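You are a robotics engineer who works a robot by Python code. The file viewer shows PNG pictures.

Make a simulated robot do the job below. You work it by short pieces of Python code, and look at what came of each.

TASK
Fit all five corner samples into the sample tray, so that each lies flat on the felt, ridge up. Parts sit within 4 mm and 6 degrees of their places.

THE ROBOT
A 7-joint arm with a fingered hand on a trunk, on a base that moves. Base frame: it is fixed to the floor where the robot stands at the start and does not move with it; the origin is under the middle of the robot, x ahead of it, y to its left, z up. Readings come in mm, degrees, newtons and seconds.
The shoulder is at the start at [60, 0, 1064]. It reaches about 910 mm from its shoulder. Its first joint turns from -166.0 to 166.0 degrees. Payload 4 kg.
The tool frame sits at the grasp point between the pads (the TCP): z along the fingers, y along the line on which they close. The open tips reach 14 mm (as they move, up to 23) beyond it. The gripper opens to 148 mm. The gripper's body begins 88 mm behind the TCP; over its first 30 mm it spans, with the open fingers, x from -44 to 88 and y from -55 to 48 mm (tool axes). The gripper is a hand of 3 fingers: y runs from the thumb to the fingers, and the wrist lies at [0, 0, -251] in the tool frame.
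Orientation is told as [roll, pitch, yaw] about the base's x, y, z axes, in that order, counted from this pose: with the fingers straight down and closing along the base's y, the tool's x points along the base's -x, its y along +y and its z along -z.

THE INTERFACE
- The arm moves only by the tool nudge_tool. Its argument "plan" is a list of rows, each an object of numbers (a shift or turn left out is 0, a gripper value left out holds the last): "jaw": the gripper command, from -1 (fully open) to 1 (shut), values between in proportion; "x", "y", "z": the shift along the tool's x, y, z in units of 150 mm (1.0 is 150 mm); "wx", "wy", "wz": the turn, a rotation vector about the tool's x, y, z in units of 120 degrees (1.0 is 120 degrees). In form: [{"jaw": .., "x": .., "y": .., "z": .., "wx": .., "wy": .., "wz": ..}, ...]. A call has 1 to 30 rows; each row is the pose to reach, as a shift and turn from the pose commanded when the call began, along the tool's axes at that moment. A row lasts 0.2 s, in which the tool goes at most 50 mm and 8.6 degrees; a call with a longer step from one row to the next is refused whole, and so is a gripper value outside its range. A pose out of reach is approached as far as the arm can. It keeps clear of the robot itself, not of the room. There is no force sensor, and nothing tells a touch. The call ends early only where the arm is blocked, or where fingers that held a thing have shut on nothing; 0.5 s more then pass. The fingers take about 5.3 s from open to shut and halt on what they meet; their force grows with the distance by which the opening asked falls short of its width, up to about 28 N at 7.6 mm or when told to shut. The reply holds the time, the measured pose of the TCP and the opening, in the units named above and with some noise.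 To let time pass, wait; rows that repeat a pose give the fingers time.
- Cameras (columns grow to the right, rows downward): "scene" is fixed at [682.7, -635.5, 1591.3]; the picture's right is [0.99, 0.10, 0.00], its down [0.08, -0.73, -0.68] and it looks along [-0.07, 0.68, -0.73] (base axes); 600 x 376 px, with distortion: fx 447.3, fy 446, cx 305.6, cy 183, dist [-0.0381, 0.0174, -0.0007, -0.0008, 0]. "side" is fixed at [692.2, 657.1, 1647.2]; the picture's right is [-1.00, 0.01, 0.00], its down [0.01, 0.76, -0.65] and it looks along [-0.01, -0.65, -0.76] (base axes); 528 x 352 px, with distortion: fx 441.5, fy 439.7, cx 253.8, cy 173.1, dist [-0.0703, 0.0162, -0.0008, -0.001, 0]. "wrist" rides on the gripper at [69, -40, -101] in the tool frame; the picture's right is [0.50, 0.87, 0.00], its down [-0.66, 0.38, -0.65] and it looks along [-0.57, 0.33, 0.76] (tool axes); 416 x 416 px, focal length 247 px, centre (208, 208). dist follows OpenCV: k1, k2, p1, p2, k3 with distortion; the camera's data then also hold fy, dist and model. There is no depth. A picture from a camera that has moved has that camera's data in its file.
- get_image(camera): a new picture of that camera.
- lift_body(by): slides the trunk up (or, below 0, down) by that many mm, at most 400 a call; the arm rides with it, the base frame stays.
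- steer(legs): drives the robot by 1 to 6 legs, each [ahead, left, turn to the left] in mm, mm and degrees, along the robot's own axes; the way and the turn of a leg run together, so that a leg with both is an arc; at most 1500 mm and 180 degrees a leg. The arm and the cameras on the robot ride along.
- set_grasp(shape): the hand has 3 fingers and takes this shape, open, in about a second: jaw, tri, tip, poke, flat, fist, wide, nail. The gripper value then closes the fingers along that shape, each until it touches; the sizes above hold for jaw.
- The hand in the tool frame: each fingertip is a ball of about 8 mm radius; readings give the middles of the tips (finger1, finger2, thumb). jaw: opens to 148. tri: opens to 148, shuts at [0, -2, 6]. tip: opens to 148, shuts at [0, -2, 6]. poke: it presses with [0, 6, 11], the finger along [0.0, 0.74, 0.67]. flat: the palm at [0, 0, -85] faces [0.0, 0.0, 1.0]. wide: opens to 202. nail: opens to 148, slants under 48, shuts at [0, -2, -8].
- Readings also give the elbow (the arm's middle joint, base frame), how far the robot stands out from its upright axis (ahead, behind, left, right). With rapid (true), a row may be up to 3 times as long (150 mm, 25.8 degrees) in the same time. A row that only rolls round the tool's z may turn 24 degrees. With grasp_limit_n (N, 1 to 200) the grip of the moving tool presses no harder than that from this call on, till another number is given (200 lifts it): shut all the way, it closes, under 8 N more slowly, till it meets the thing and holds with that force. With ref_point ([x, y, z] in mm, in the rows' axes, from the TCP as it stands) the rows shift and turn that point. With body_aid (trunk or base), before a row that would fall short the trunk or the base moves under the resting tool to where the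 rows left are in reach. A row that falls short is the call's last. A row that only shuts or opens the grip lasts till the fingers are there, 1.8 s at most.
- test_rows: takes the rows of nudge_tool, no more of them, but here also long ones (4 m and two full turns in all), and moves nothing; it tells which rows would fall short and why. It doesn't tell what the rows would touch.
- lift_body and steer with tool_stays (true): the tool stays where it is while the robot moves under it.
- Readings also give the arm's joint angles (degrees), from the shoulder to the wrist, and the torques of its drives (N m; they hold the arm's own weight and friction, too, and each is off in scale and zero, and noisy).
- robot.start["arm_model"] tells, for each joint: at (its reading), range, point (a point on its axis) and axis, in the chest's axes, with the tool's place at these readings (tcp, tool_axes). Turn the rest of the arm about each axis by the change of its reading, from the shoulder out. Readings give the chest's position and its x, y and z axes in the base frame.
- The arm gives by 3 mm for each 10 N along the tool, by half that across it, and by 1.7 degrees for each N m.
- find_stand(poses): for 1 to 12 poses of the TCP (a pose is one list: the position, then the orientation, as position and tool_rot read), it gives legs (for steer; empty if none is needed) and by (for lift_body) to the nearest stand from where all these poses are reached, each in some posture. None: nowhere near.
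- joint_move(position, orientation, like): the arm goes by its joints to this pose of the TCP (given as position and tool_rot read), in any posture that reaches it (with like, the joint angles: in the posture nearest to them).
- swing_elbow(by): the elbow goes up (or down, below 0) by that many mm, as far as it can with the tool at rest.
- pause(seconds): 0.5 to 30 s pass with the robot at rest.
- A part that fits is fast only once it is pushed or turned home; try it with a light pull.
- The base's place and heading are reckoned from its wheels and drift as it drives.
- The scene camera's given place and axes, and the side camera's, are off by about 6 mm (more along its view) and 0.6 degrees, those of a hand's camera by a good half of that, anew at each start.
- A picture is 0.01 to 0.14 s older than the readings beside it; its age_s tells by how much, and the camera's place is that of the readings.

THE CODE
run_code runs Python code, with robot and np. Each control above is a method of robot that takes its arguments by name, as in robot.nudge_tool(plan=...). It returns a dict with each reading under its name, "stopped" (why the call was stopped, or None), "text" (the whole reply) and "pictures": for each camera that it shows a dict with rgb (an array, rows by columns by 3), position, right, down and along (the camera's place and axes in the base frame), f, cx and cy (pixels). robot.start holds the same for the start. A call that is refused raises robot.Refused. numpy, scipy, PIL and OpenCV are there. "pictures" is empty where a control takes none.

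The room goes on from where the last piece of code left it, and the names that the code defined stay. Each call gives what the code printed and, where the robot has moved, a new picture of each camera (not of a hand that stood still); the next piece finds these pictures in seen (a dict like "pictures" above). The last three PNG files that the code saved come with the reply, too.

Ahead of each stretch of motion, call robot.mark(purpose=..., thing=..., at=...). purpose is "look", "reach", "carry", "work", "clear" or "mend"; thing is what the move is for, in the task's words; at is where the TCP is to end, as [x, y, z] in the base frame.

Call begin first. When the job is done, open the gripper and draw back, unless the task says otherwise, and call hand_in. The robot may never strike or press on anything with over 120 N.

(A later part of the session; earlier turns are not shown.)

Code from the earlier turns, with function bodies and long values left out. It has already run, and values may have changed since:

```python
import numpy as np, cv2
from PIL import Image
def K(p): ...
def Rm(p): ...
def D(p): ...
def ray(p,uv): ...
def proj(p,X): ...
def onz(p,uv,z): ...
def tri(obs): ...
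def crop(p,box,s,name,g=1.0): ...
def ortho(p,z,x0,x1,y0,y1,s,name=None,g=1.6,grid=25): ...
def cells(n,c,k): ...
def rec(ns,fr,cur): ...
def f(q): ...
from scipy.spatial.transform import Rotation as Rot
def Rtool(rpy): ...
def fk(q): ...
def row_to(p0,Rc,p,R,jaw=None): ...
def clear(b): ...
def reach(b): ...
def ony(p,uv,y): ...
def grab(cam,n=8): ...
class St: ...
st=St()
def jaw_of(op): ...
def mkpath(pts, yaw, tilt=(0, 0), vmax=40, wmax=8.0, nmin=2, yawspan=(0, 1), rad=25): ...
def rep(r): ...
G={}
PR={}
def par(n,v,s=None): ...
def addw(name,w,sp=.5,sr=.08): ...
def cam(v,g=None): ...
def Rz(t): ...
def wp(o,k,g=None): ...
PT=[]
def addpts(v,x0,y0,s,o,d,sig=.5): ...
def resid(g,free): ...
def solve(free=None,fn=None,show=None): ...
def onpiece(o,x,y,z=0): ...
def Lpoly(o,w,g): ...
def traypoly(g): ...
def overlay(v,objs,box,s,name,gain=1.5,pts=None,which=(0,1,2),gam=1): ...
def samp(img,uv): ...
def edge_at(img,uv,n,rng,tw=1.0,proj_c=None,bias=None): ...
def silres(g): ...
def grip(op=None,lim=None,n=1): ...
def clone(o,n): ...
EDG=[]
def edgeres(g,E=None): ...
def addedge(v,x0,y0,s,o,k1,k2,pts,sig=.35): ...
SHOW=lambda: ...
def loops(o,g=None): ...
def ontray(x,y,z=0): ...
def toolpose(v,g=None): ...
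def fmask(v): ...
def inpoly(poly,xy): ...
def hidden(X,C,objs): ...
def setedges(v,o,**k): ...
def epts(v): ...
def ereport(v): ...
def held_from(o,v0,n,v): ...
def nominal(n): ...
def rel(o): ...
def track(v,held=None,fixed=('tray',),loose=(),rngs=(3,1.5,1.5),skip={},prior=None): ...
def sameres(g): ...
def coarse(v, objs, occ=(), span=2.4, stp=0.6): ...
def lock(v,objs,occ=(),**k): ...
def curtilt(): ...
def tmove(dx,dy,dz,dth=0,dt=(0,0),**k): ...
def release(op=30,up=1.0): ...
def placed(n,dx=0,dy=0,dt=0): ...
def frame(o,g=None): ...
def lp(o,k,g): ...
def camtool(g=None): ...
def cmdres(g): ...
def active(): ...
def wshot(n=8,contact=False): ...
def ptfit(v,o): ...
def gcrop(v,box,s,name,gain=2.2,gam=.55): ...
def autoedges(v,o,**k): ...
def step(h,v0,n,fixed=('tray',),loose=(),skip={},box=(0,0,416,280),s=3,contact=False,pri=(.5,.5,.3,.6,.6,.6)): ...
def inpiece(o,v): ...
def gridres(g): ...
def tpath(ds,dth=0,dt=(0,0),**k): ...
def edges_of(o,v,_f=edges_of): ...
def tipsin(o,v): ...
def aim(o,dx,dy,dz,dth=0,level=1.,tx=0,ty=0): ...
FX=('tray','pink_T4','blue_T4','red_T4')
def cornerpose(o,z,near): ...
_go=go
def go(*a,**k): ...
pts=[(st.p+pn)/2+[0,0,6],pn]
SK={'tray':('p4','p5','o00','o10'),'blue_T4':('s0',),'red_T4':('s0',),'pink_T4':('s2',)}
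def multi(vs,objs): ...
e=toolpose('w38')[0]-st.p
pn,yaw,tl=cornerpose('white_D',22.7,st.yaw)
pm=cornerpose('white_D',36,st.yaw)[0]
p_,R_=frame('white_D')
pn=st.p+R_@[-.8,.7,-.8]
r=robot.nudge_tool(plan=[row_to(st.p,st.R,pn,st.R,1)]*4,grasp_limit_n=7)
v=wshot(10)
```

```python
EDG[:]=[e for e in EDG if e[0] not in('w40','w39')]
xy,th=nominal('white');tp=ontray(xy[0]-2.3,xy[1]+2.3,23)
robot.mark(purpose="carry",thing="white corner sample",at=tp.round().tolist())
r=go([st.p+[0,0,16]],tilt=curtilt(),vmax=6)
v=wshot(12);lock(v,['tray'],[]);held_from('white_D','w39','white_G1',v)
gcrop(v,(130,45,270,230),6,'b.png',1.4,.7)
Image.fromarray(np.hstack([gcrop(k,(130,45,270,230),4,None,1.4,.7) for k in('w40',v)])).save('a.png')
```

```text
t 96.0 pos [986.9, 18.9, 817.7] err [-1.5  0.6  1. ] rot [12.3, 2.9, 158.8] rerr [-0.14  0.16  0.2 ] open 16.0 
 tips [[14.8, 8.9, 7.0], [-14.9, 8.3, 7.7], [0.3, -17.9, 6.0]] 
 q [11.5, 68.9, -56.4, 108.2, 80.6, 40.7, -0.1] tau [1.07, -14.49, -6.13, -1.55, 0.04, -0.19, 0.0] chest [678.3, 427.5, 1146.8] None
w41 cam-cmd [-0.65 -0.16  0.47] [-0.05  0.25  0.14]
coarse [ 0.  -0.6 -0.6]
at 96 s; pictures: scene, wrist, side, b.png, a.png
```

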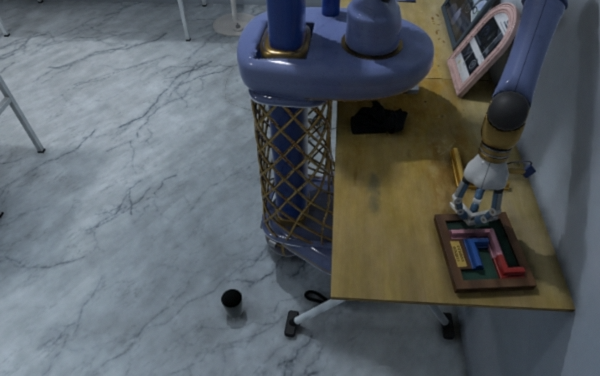

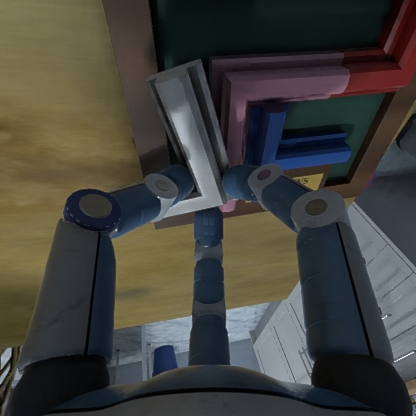

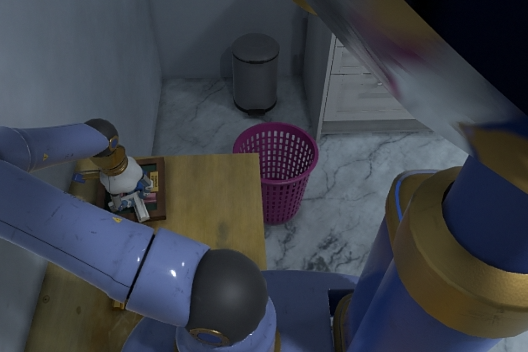

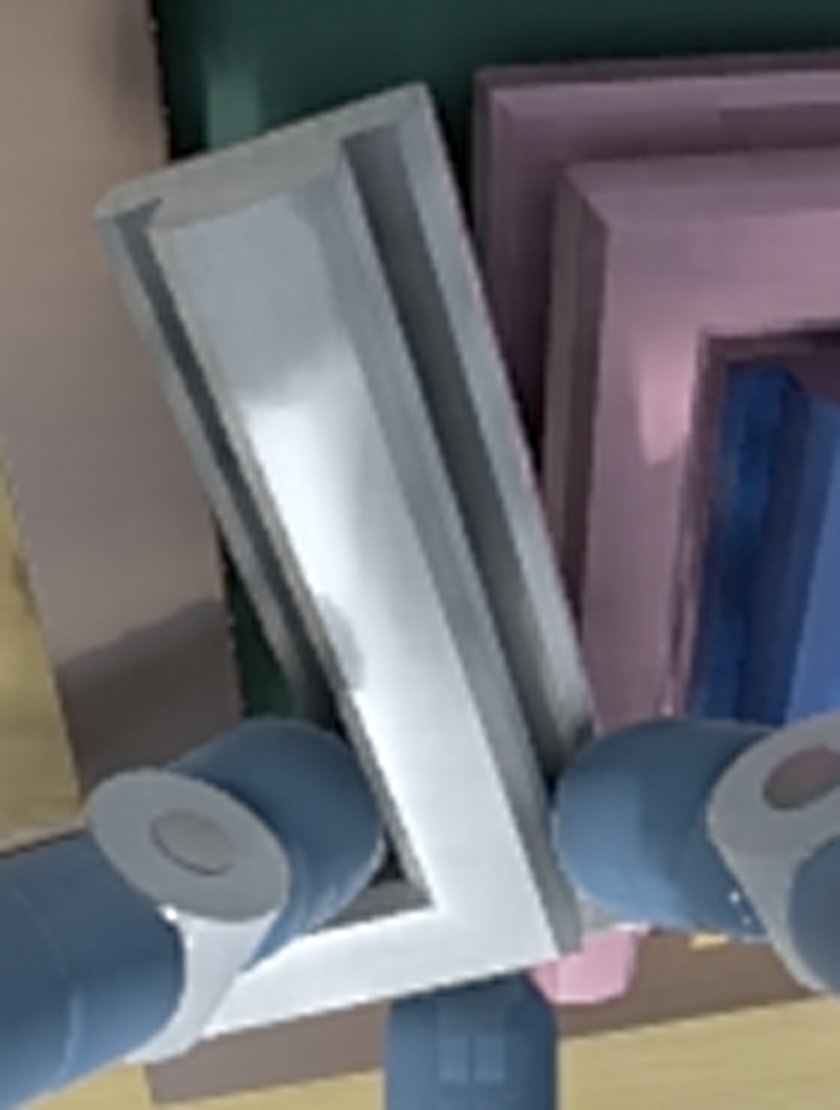

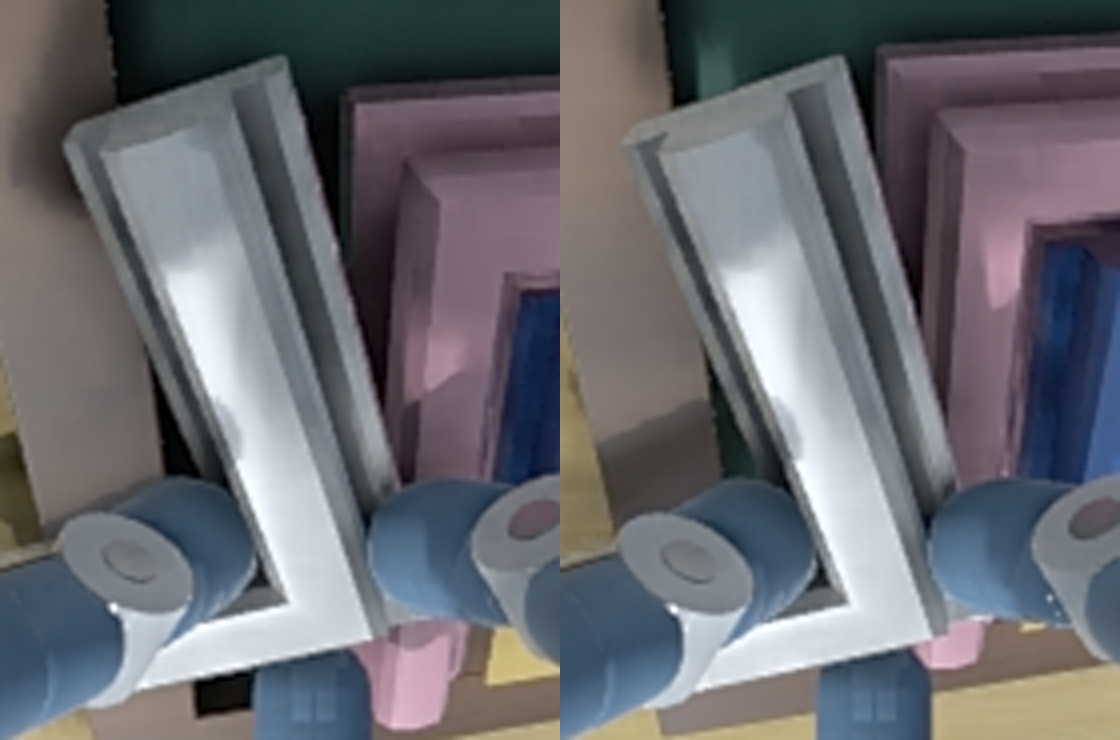

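```python
def edges_of(o,v,_f=edges_of):
    E=_f(o,v)
    if o!='tray':
        p,R=frame(o);C=cam(v);c=(C['position']-p)@R;L=Lpoly(o,G['ww'],G)
        for i in(0,2,3,5):
            j=(i+1)%6;t=L[j]-L[i];n=np.array([t[1],-t[0]])/np.linalg.norm(t);dist=n@(c[:2]-L[i])
            if dist<-50:
                E=[e for e in E if e[0]!=f's{i}' or -dist<.4*(c[2]-16)]
                if .72*(c[2]-16)<-dist<1.1*(c[2]-16): E.append((f'w{i}',f'w{j}'))
    return E
addpts('w41',130,45,6,'white_G1',dict(s2=(93,217),f2=(105,192),f1=(425,81),v2=(162,198),w2=(149,230),v1=(340,143),w0=(583,947),s0=(654,929),w3=(398,876)),.4)
ptfit('w41','white_G1');track('w41','white_G1',('tray',),(),rngs=(1.5,1.2),skip=SK);inpiece('white_G1','w41');tipsin('white_G1','w41')
overlay('w41',['white_G1'],(70,30,330,270),4,'c.png',1.4,pts=epts('w41'))
pn,yaw,tl=aim('white_G1',.5,-.8,28,tx=-4.5,ty=-4.5);print(pn,yaw,tl)
pts=[(st.p+pn)/2+[0,0,9],pn];go(pts,yaw,tilt=tl,test=True,rad=60)
```

```text
rms 0.63 186 w41_0=-0.02(0.29) w41_1=-0.13(0.36) w41_2=-0.23(0.33) w41_3=-0.05(0.09) w41_4=0.03(0.09) w41_5=0.01(0.08) white_G1x=986.80(0.31) white_G1y=10.54(0.20) white_G1z=795.25(0.33) white_G1t=25.09(0.18) white_G1a=-10.86(0.55) white_G1b=5.57(0.38)
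w41 tray.p0:-0.14±0.11(26) tray.p2:-0.08±0.18(14) tray.p6:-0.32±0.05(2) tray.o11:0.07±0.37(21) tray.o01:-0.16±0.07(11) tray.q0:0.09±0.52(29) tray.q5:0.25±0.60(6) white_G1.f1:0.35±0.10(11) white_G1.s2:0.06±0.29(16) white_G1.s0:-0.04±0.81(16) white_G1.w5:0.17±0.25(4)
TCP in piece frame [ 2.43  2.4  23.01]
tips in piece [[6.0, -14.4, 15.8], [-14.0, 7.5, 15.7], [15.5, 14.5, 16.8]]
[1020.73386247 -101.13132307  811.91763744] -127.74066066136899 (np.float64(-4.964662040771149), np.float64(-4.966387813278098))
12 every row is in reach
fingertips at the last pose, as now bent (base frame): [[1037.0, -95.0, 806.0], [1019.0, -119.0, 807.0], [1006.0, -91.0, 804.0]]
at 96 s; pictures: scene, wrist, side, c.png
```

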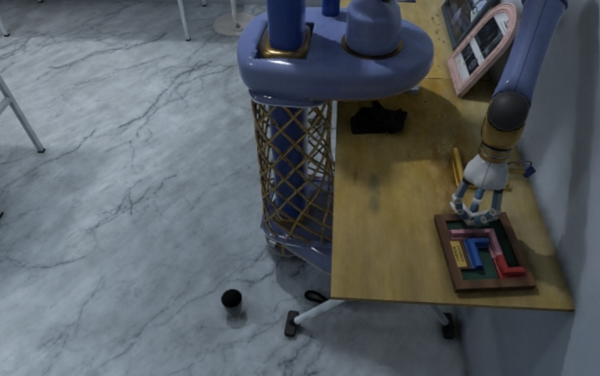

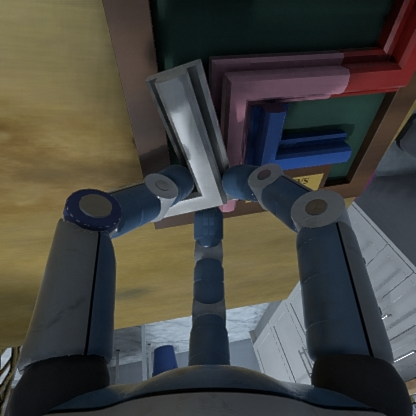

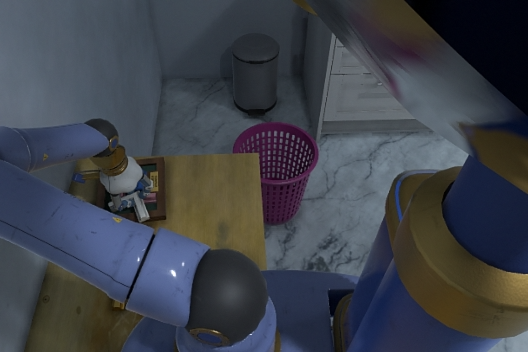

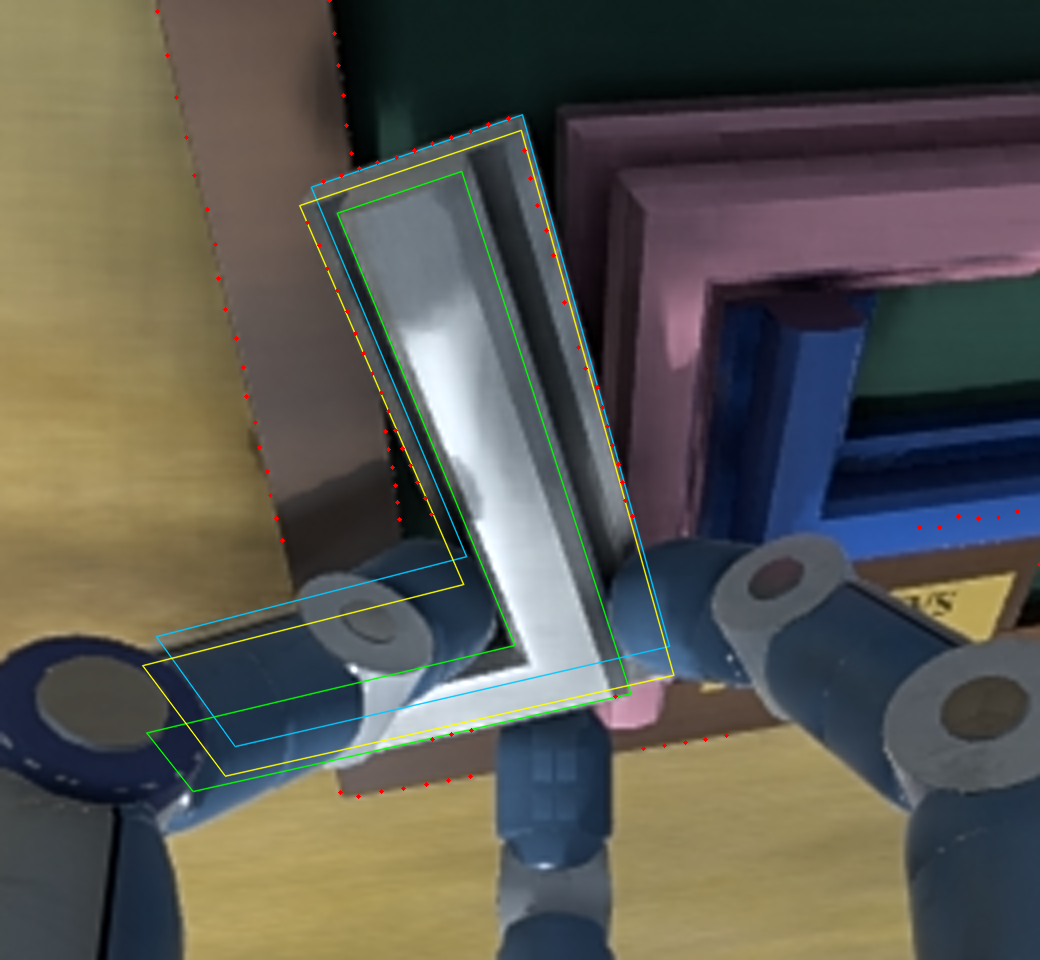

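```python
def lowest(o,pts,yaw,**k):
    Q=(np.array([wp(o,f'f{i}') for i in range(6)])-st.p)@st.R
    print('lowest z on the way',[round((p+Q@R.T)[:,2].min()) for p,R,y in mkpath(pts,yaw,**k)])
pts=[.6*st.p+.4*pn+[0,0,14],pn];lowest('white_G1',pts,yaw,tilt=tl,rad=60,wmax=7)
r=go(pts,yaw,tilt=tl,rad=60,wmax=7);print(r['elbow'])
v=wshot(16);held_from('white_G1','w41','white_G2',v);lock(v,FX,['white_G2'],span=3);held_from('white_G1','w41','white_G2',v);rel('white_G2')
overlay(v,list(FX)+['white_G2'],(0,0,416,300),3,'a.png',1.8,which=(0,2),gam=.8);gcrop(v,(130,45,270,230),6,'b.png',1.3,.7);
```

```text
lowest z on the way [783, 786, 789, 793, 794, 795, 794, 793, 791, 789, 786, 784, 784]
t 99.0 pos [1019.9, -102.2, 812.2] err [-0.8 -1.1  0.3] rot [6.9, -1.0, -127.8] rerr [-0.05  0.12 -0.01] open 16.0 
 tips [[14.8, 8.9, 7.0], [-14.9, 8.3, 7.7], [0.3, -17.9, 6.0]] 
 q [36.2, 75.0, -49.5, 72.2, 65.6, 54.2, -60.0] tau [0.73, -19.24, -5.51, -2.79, 0.11, -0.07, -0.01] chest [678.4, 427.4, 1147.2] None
[989.1, 207.4, 1213.9]
w42 cam-cmd [ 1.92  0.24 -0.86] [-0.21  0.13 -0.11]
coarse [-1.8 -1.2 -0.6]
white_G2 rot [-4.52 -4.4  -0.26] corner [-0.35  0.74 27.24] endA [ 0.13  0.54 22.19] endB [-0.16  0.84 22.3 ]
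at 99 s; pictures: scene, wrist, side, a.png, b.png
```

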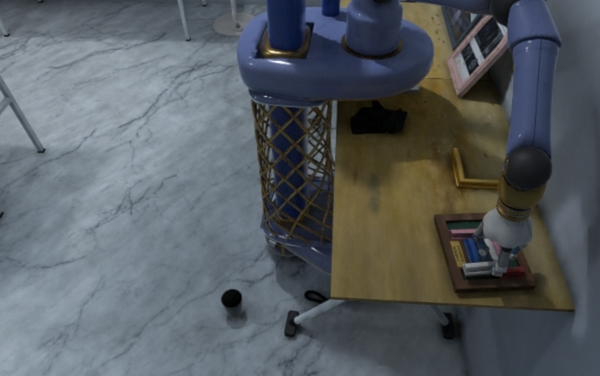

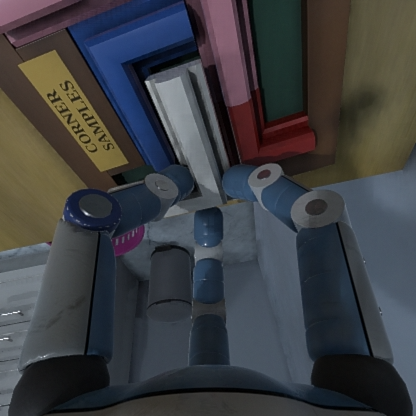

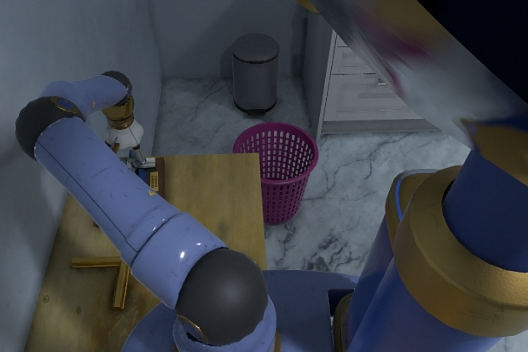

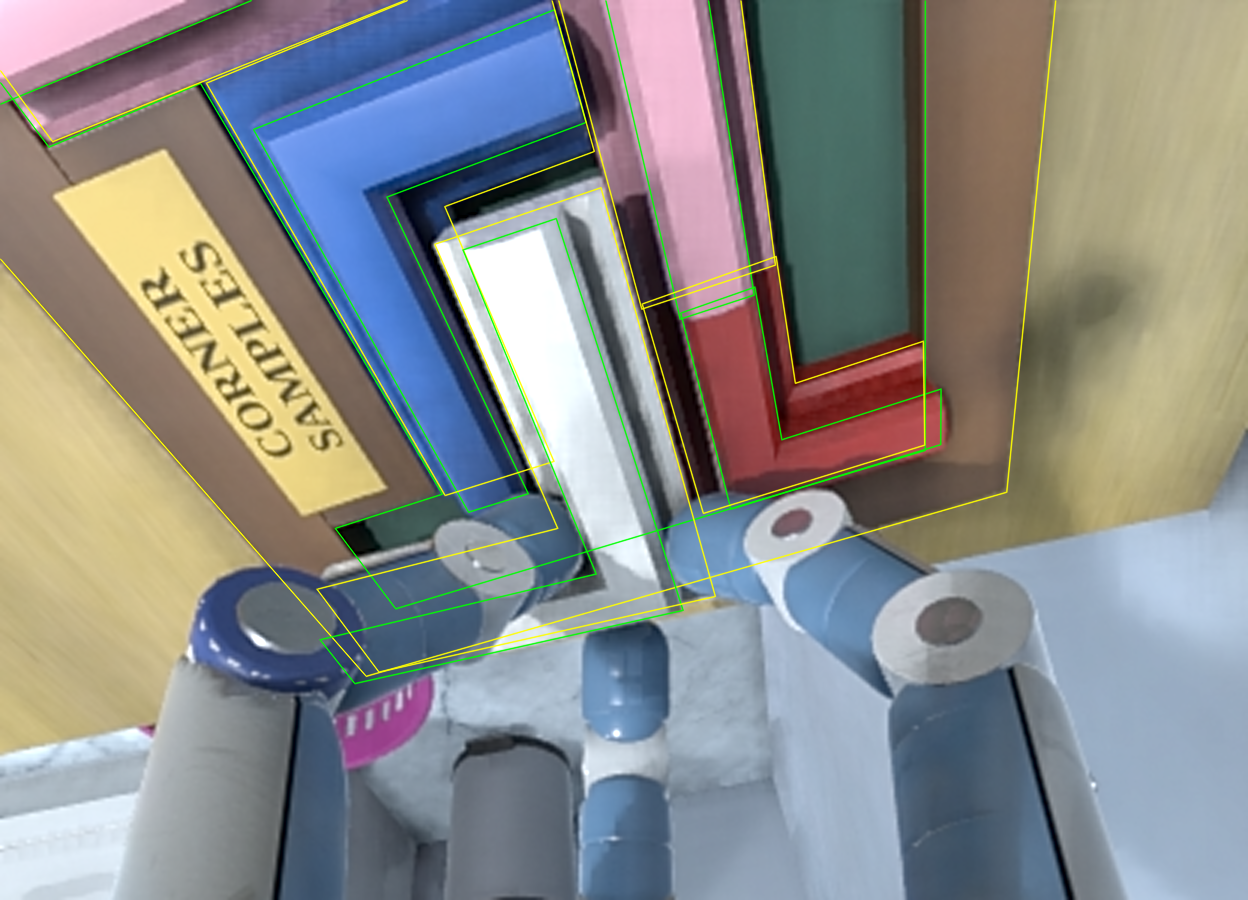

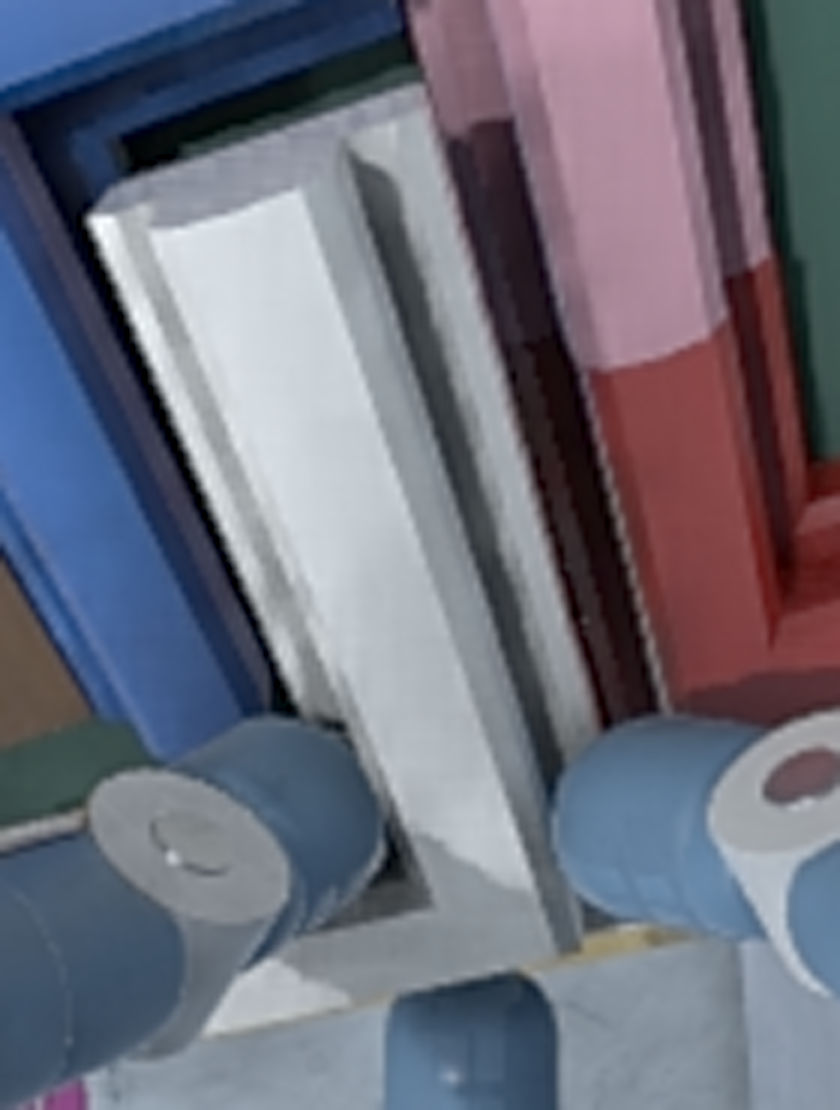

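```python
gcrop('w42',(95,160,165,210),16,'a.png',1.5,.7);gcrop('w42',(135,40,225,100),13,'b.png',1.3,.6);gcrop('w42',(215,60,335,185),9,'c.png',1.8,.7);
```

```text
at 99 s; pictures: a.png, b.png, c.png
```

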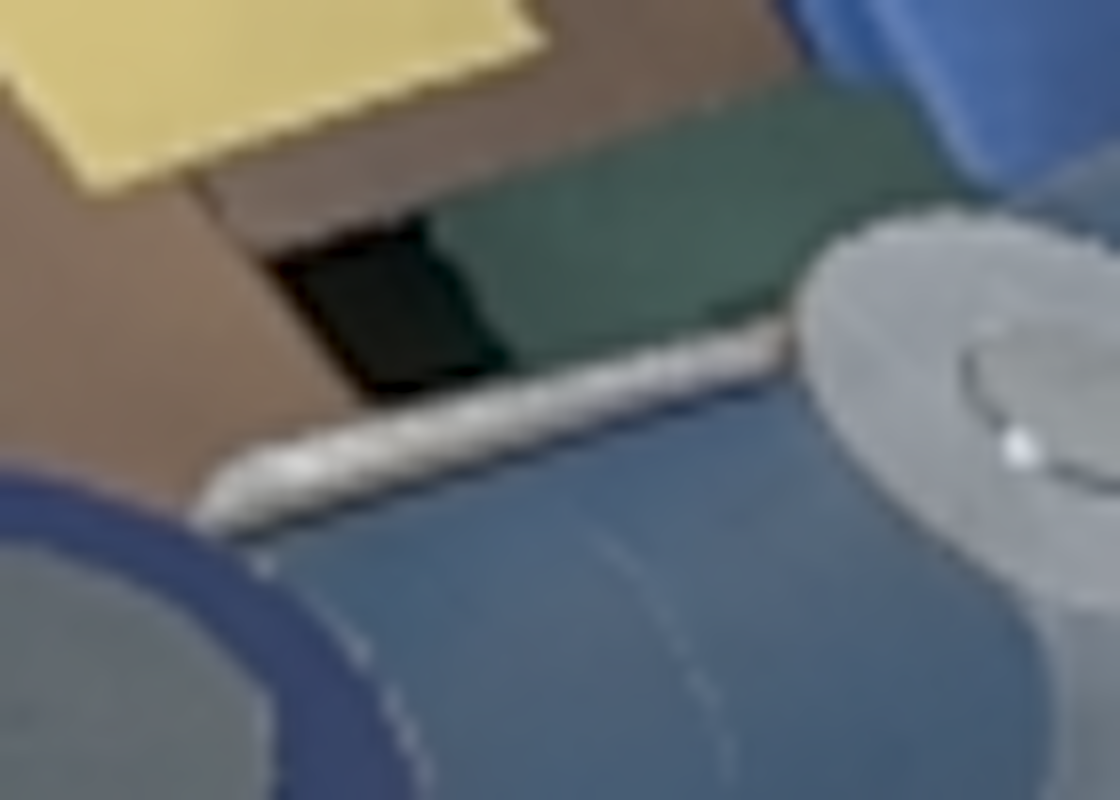

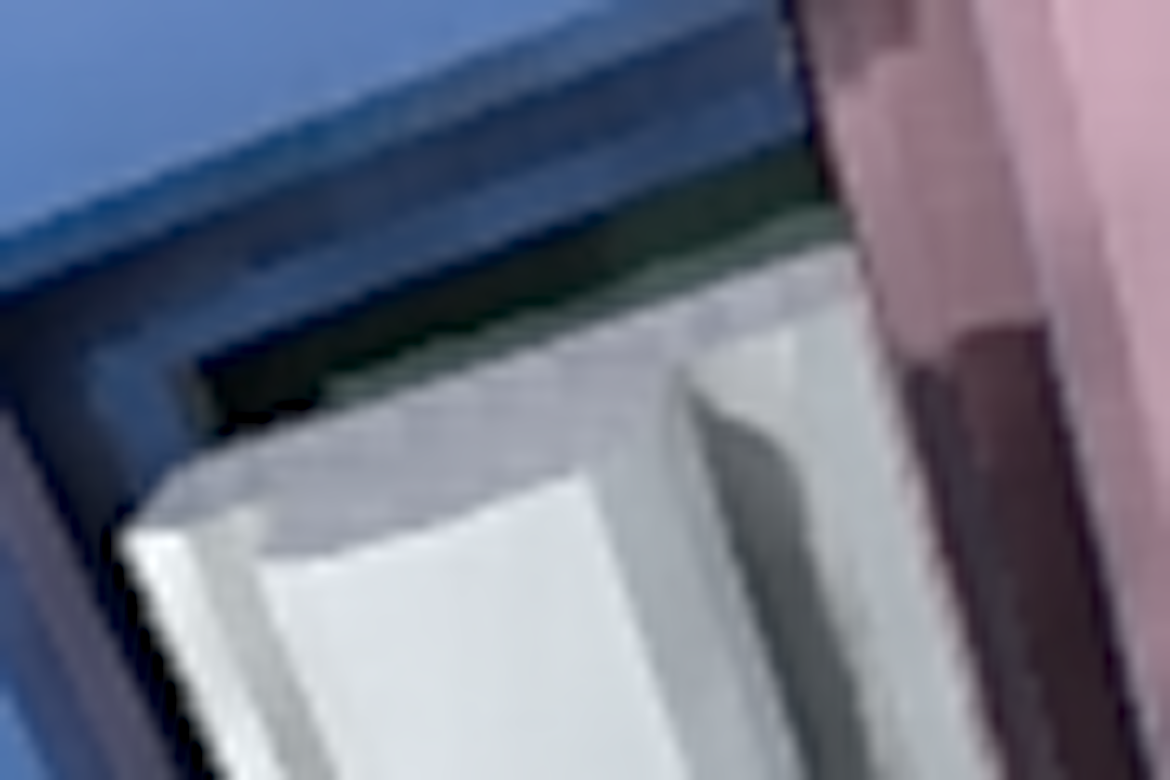

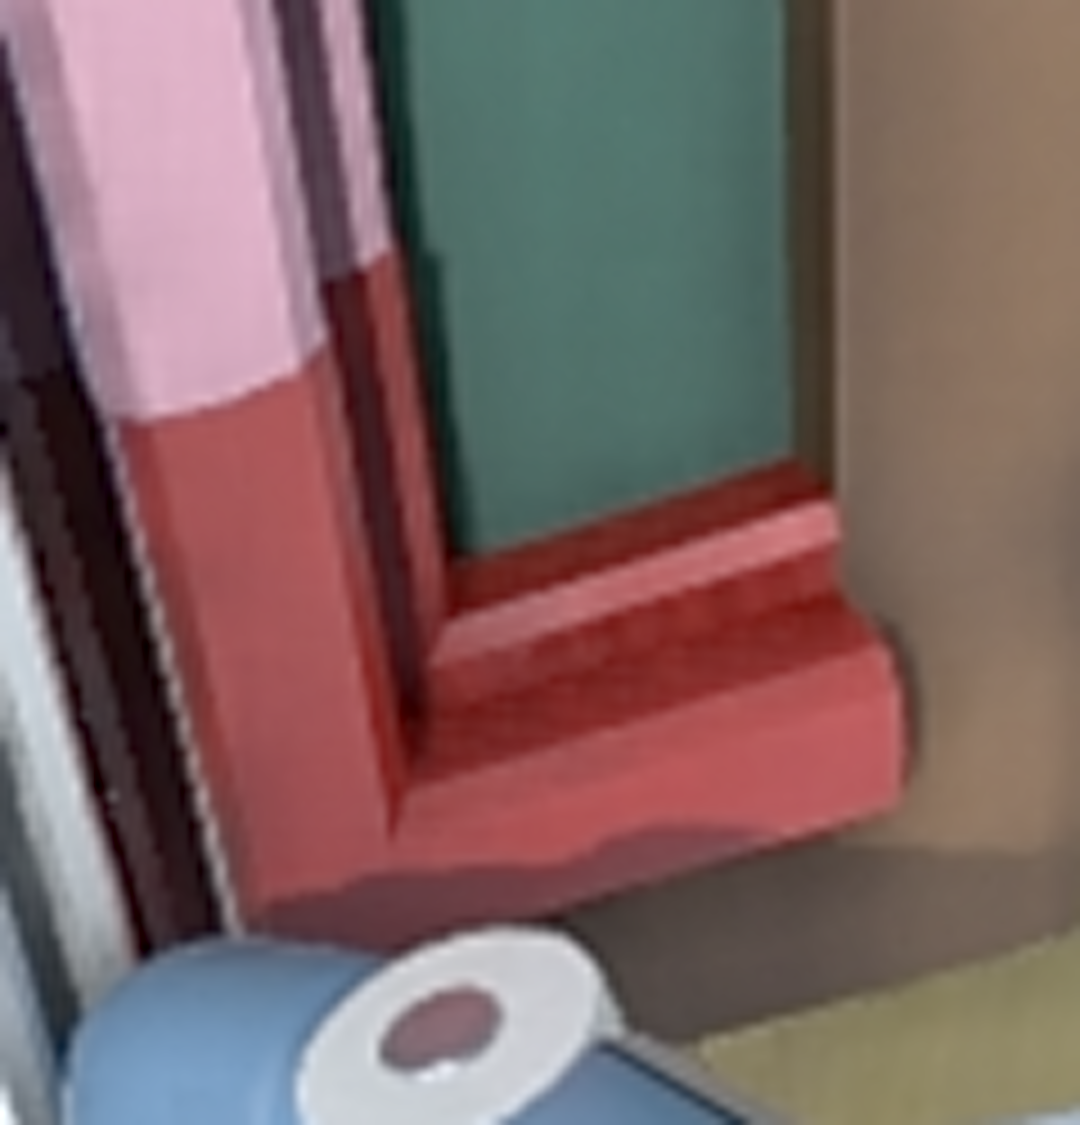

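```python
import inspect
v='w42';o='white_G2'
addpts(v,135,40,13,o,{'s2':(117,535),'f2':(172,470),'f1':(853,242),'v2':(268,503),'w2':(256,563),'v1':(680,362)},.5)
addpts(v,95,160,16,o,{'f4':(255,440)},.6)
addedge(v,95,160,16,o,'f3','f4',[(260,441),(500,378),(770,314)])
addpts(v,95,160,16,'tray',{'p7':(262,262)},.5)
addpts(v,135,40,13,'blue_T4',{'s3':(178,365)},.6)
addpts(v,215,60,9,'red_T4',{'f2':(797,456),'s2':(832,497),'s3':(447,621),'w2':(884,640)},.6)
print(SK)
for k,sg in zip('xyztab',(.5,.5,.3,.6,.6,.6)): PR[o+k]=(G[o+k],sg)
track(v,o,FX,(),rngs=(2,1.5),skip=SK);rel(o);print('true-cmd',(toolpose(v)[0]-st.p).round(2))
overlay(v,list(FX)+[o],(40,0,376,280),3,'a.png',2.0,pts=epts(v),gam=.75)
gcrop(v,(40,0,376,280),3,'b.png')
tipsin(o,v);inpiece(o,v)
```

```text
{'tray': ('p4', 'p5', 'o00', 'o10'), 'blue_T4': ('s0',), 'red_T4': ('s0',), 'pink_T4': ('s2',)}
rms 0.76 197 w42_0=-1.02(0.26) w42_1=-1.18(0.25) w42_2=0.24(0.15) w42_3=-0.24(0.10) w42_4=-0.01(0.09) w42_5=0.46(0.06) white_G2x=1025.02(0.18) white_G2y=-103.10(0.14) white_G2z=788.60(0.23) white_G2t=98.96(0.19) white_G2a=-4.85(0.38) white_G2b=3.59(0.34)
w42 tray.p0:-0.05±0.08(5) tray.p1:-0.65±0.33(15) tray.p3:-0.14±0.31(4) tray.p6:0.29±0.29(4) tray.o01:-0.01±0.24(10) pink_T4.s5:0.06±0.22(19) blue_T4.s3:-0.71±0.13(10) red_T4.f2:-0.58±0.20(8) red_T4.s2:-0.18±0.07(9) red_T4.w2:-0.26±0.06(11) red_T4.s3:0.29±0.13(8) red_T4.w0:0.19±0.04(7) white_G2.f1:0.06±0.09(11) white_G2.s2:0.31±0.09(16) white_G2.s0:0.40±0.23(18) white_G2.w5:-0.15±0.27(4)
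white_G2 rot [-3.59 -4.85 -0.05] corner [ 0.52  0.9  27.16] endA [ 0.74  0.77 23.14] endB [ 0.75  0.78 21.73]
true-cmd [-0.47  0.96 -1.62]
tips in piece [[5.8, -14.3, 14.7], [-14.3, 7.6, 15.1], [15.2, 14.6, 15.9]]
TCP in piece frame [ 2.26  2.38 22.16]
at 99 s; pictures: a.png, b.png
```

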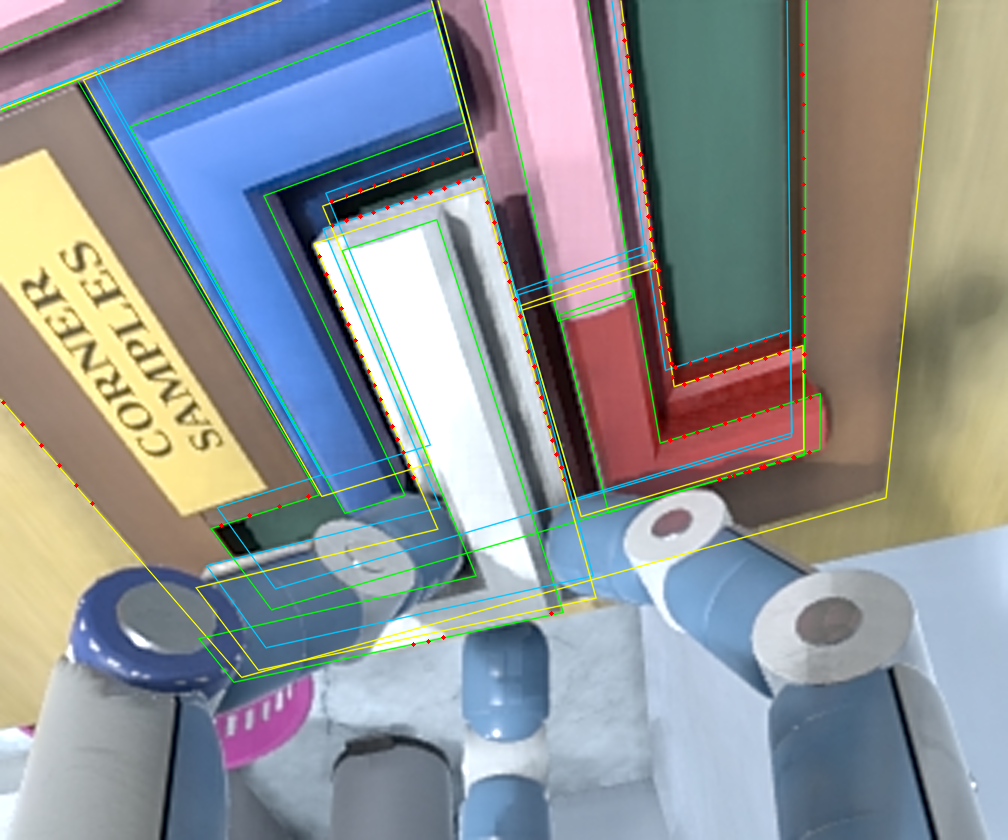

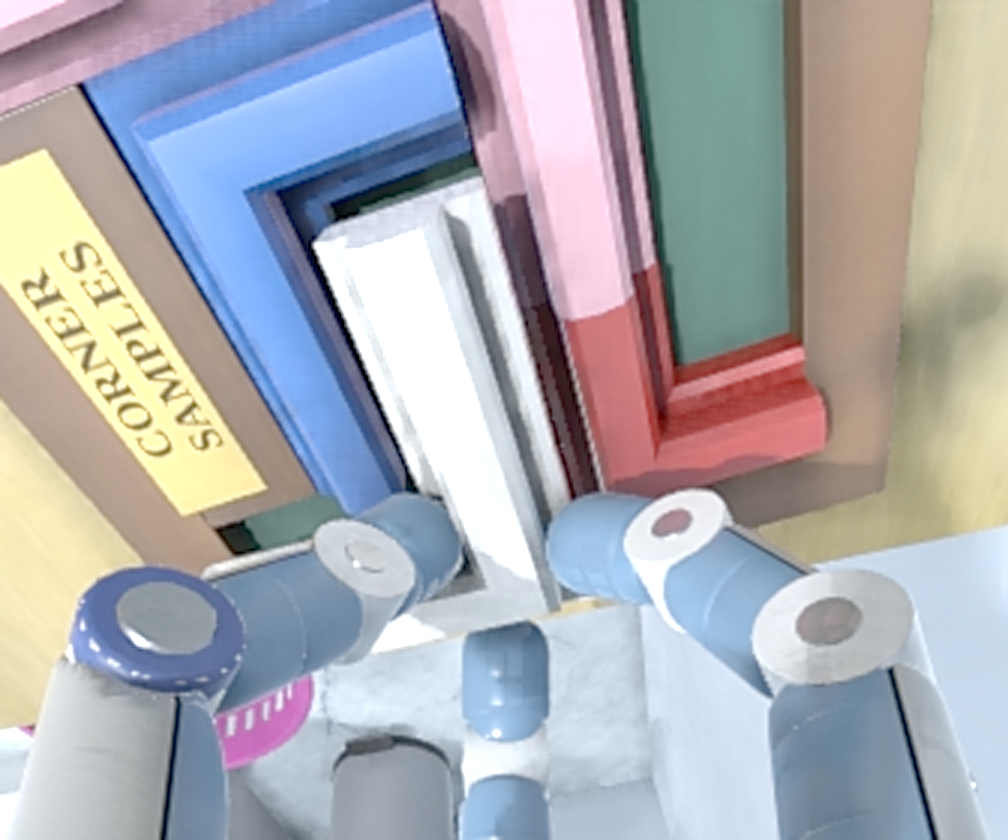

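```python
pn,yaw,tilt=aim('white_G2',0.15,-0.55,14.2,0,1,-4.3,-4.6)
print(pn,pn-st.p,yaw,tilt)
robot.mark(purpose='carry',thing='white corner sample',at=[float(x) for x in pn])
go([pn+[0,0,7],pn],yaw,tilt=tilt,vmax=4,rad=2)
v=step('white_G2','w42','white_G3',FX,skip=SK,box=(40,0,376,280))
gcrop(v,(40,0,376,280),3,'b.png')
```

```text
[1020.64188915 -102.30709242  799.17915899] [ -0.09197333  -1.17576935 -12.73847845] -127.69424524147867 (np.float64(-5.705241013935572), np.float64(-4.836492017400939))
t 100.3 pos [1021.8, -102.2, 797.6] err [ 1.2  0.1 -1.6] rot [7.3, -1.4, -127.5] rerr [ 0.13 -0.08  0.29] open 16.0 
 tips [[14.8, 8.9, 7.0], [-14.9, 8.3, 7.7], [0.3, -17.9, 6.0]] 
 q [36.6, 76.2, -48.5, 71.8, 66.3, 52.6, -60.7] tau [0.53, -19.15, -5.07, -2.61, 0.11, -0.09, -0.09] chest [678.4, 427.3, 1147.2] None
w43 cam-cmd [ 1.41 -0.56 -0.61] [ 0.13 -0.    0.27]
coarse [-1.2 -1.2  0. ]
if unmoved in the grip:
white_G3 rot [-3.95 -4.82  0.32] corner [ 0.69 -0.54 13.95] endA [ 0.51 -0.69  9.51] endB [ 0.92 -1.09  8.56]
rms 0.65 157 w43_0=-0.84(0.25) w43_1=-1.03(0.26) w43_2=0.42(0.15) w43_3=-0.28(0.11) w43_4=0.03(0.09) w43_5=0.42(0.07) white_G3x=1025.34(0.21) white_G3y=-104.41(0.16) white_G3z=775.44(0.24) white_G3t=99.32(0.25) white_G3a=-4.55(0.50) white_G3b=3.88(0.47)
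w43 tray.p1:-0.84±0.47(16) tray.o01:-0.19±0.19(8) pink_T4.s5:0.22±0.16(19) blue_T4.s3:-0.57±0.09(11) red_T4.f2:-0.60±0.07(9) red_T4.s2:-0.12±0.04(9) red_T4.w2:-0.12±0.11(11) red_T4.s3:0.45±0.14(8) red_T4.w0:0.34±0.05(5) white_G3.f1:0.00±0.09(11) white_G3.s2:0.09±0.14(16) white_G3.s0:0.08±0.08(18) white_G3.w5:-0.02±0.16(4)
white_G3 rot [-3.86 -4.56  0.31] corner [ 0.63 -0.45 14.  ] endA [ 0.46 -0.59  9.66] endB [ 0.84 -0.97  8.9 ]
true-cmd [-0.02  0.86 -2.12]
at 100 s; pictures: scene, wrist, side, a.png, b.png
```

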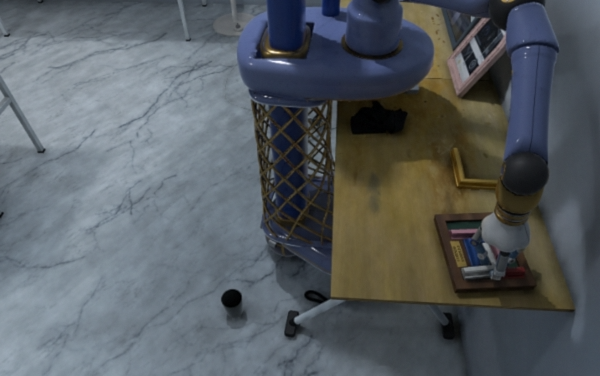

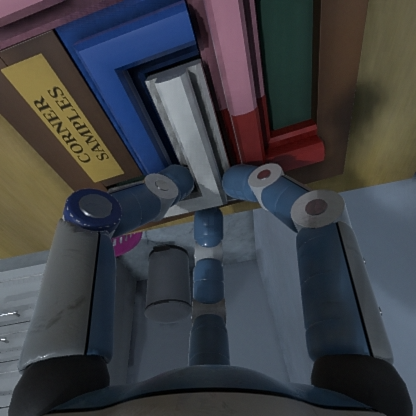

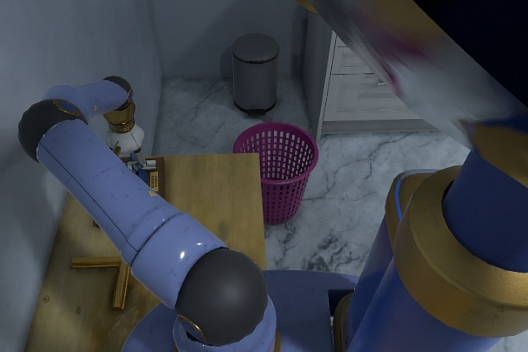

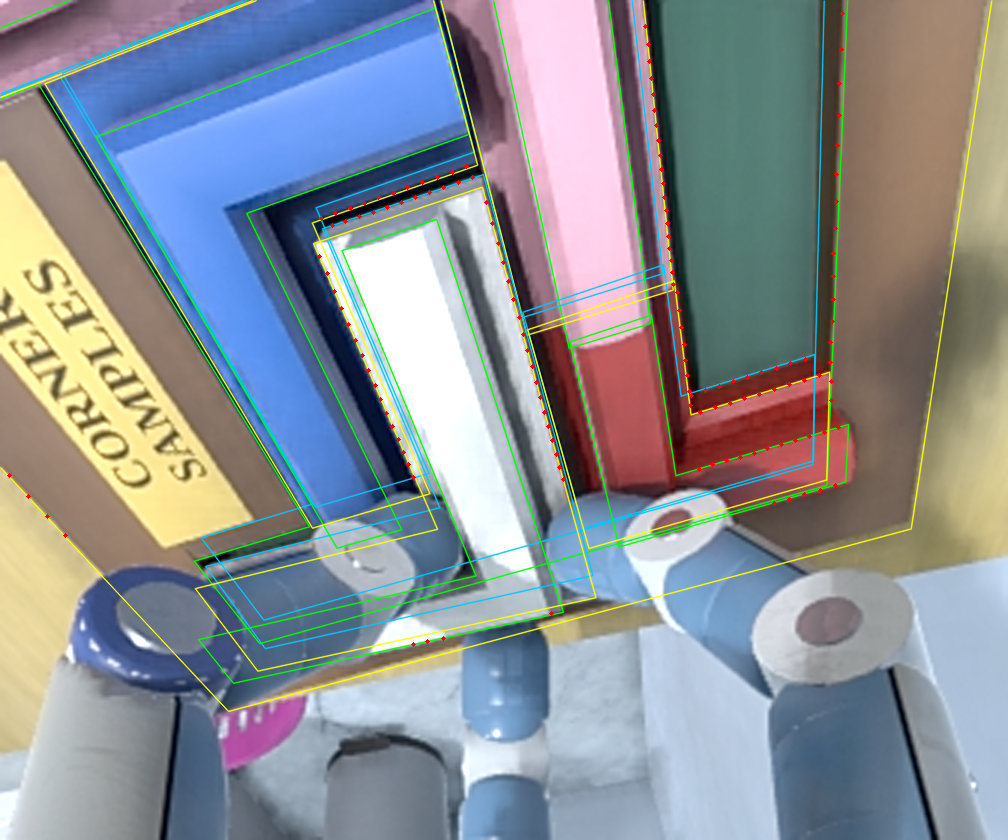

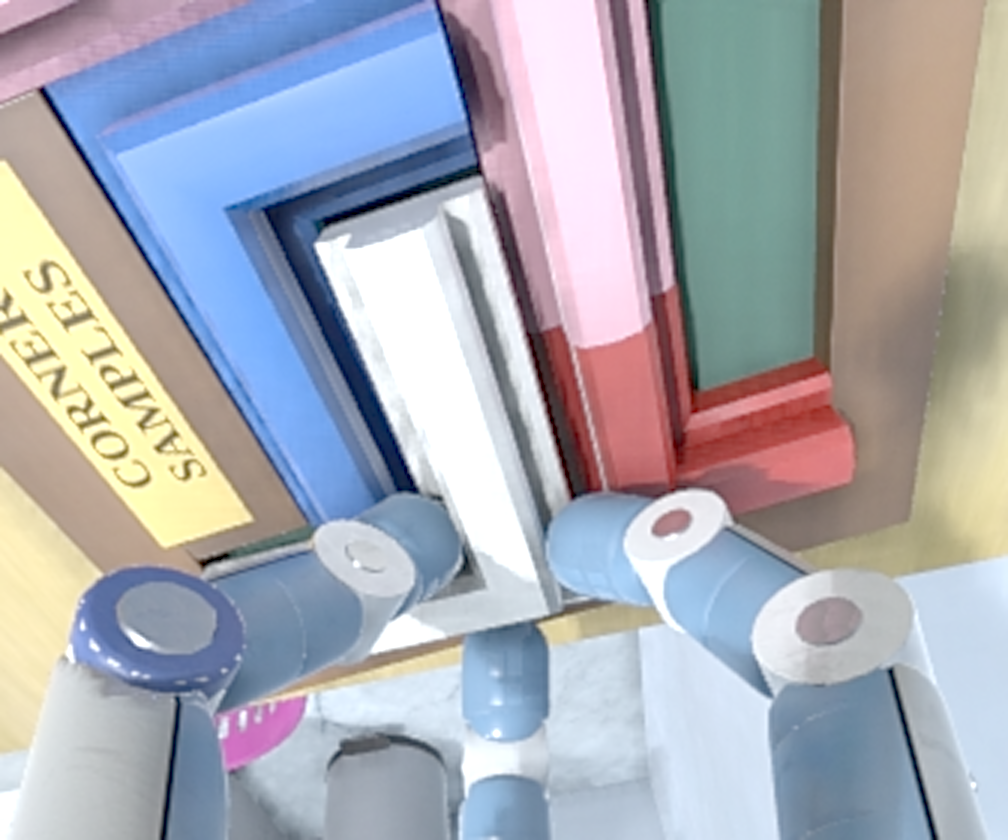

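```python
robot.mark(purpose='carry',thing='white corner sample',at=[float(x) for x in st.p+[-1,0.2,-3.2]])
tpath([(-0.6,0.2,-1.2),(-0.9,0.35,-3.2)],dth=-0.2)
v=step('white_G3','w43','white_G4',FX,skip=SK,box=(40,0,376,280))
gcrop(v,(90,30,290,230),5,'b.png')
```

```text
t 101.5 pos [1019.5, -102.6, 796.8] err [-0.2 -0.5  0.8] rot [7.3, -1.4, -128.2] rerr [ 0.11 -0.06 -0.21] open 16.0 
 tips [[15.5, 9.6, 7.0], [-15.2, 10.9, 6.8], [0.0, -17.2, 6.1]] 
 q [36.6, 76.2, -48.5, 72.0, 66.4, 52.3, -60.4] tau [1.23, -17.37, -4.99, -1.81, -0.17, 0.02, -0.06] chest [678.4, 427.5, 1147.2] None
w44 cam-cmd [ 0.7  -0.51  1.55] [ 0.07 -0.1  -0.14]
coarse [-1.2 -1.2 -1.2]
if unmoved in the grip:
white_G4 rot [-4.08 -4.82 -0.55] corner [-0.84  1.38 13.51] endA [-0.02  1.21  8.96] endB [-0.61  1.81  8.09]
rms 0.49 148 w44_0=-1.28(0.27) w44_1=-1.24(0.26) w44_2=-1.92(0.21) w44_3=-0.20(0.11) w44_4=0.07(0.09) w44_5=0.06(0.09) white_G4x=1023.99(0.23) white_G4y=-103.02(0.20) white_G4z=775.06(0.23) white_G4t=98.50(0.25) white_G4a=-4.53(0.50) white_G4b=3.86(0.47)
w44 tray.p1:-0.39±0.24(16) tray.o01:-0.06±0.07(8) pink_T4.s5:0.10±0.11(20) red_T4.f2:-0.25±0.15(9) red_T4.s2:0.29±0.11(9) red_T4.w2:0.03±0.18(11) red_T4.s3:0.26±0.31(8) red_T4.w0:0.41±0.08(5) white_G4.f1:-0.01±0.07(11) white_G4.s2:0.07±0.06(16) white_G4.s0:0.10±0.13(18) white_G4.w5:0.03±0.09(5)
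white_G4 rot [-3.88 -4.52 -0.51] corner [-0.49  1.13 13.62] endA [0.25 0.98 9.3 ] endB [-0.28  1.53  8.54]
true-cmd [-0.96  2.49  0.58]
at 102 s; pictures: scene, wrist, side, a.png, b.png
```

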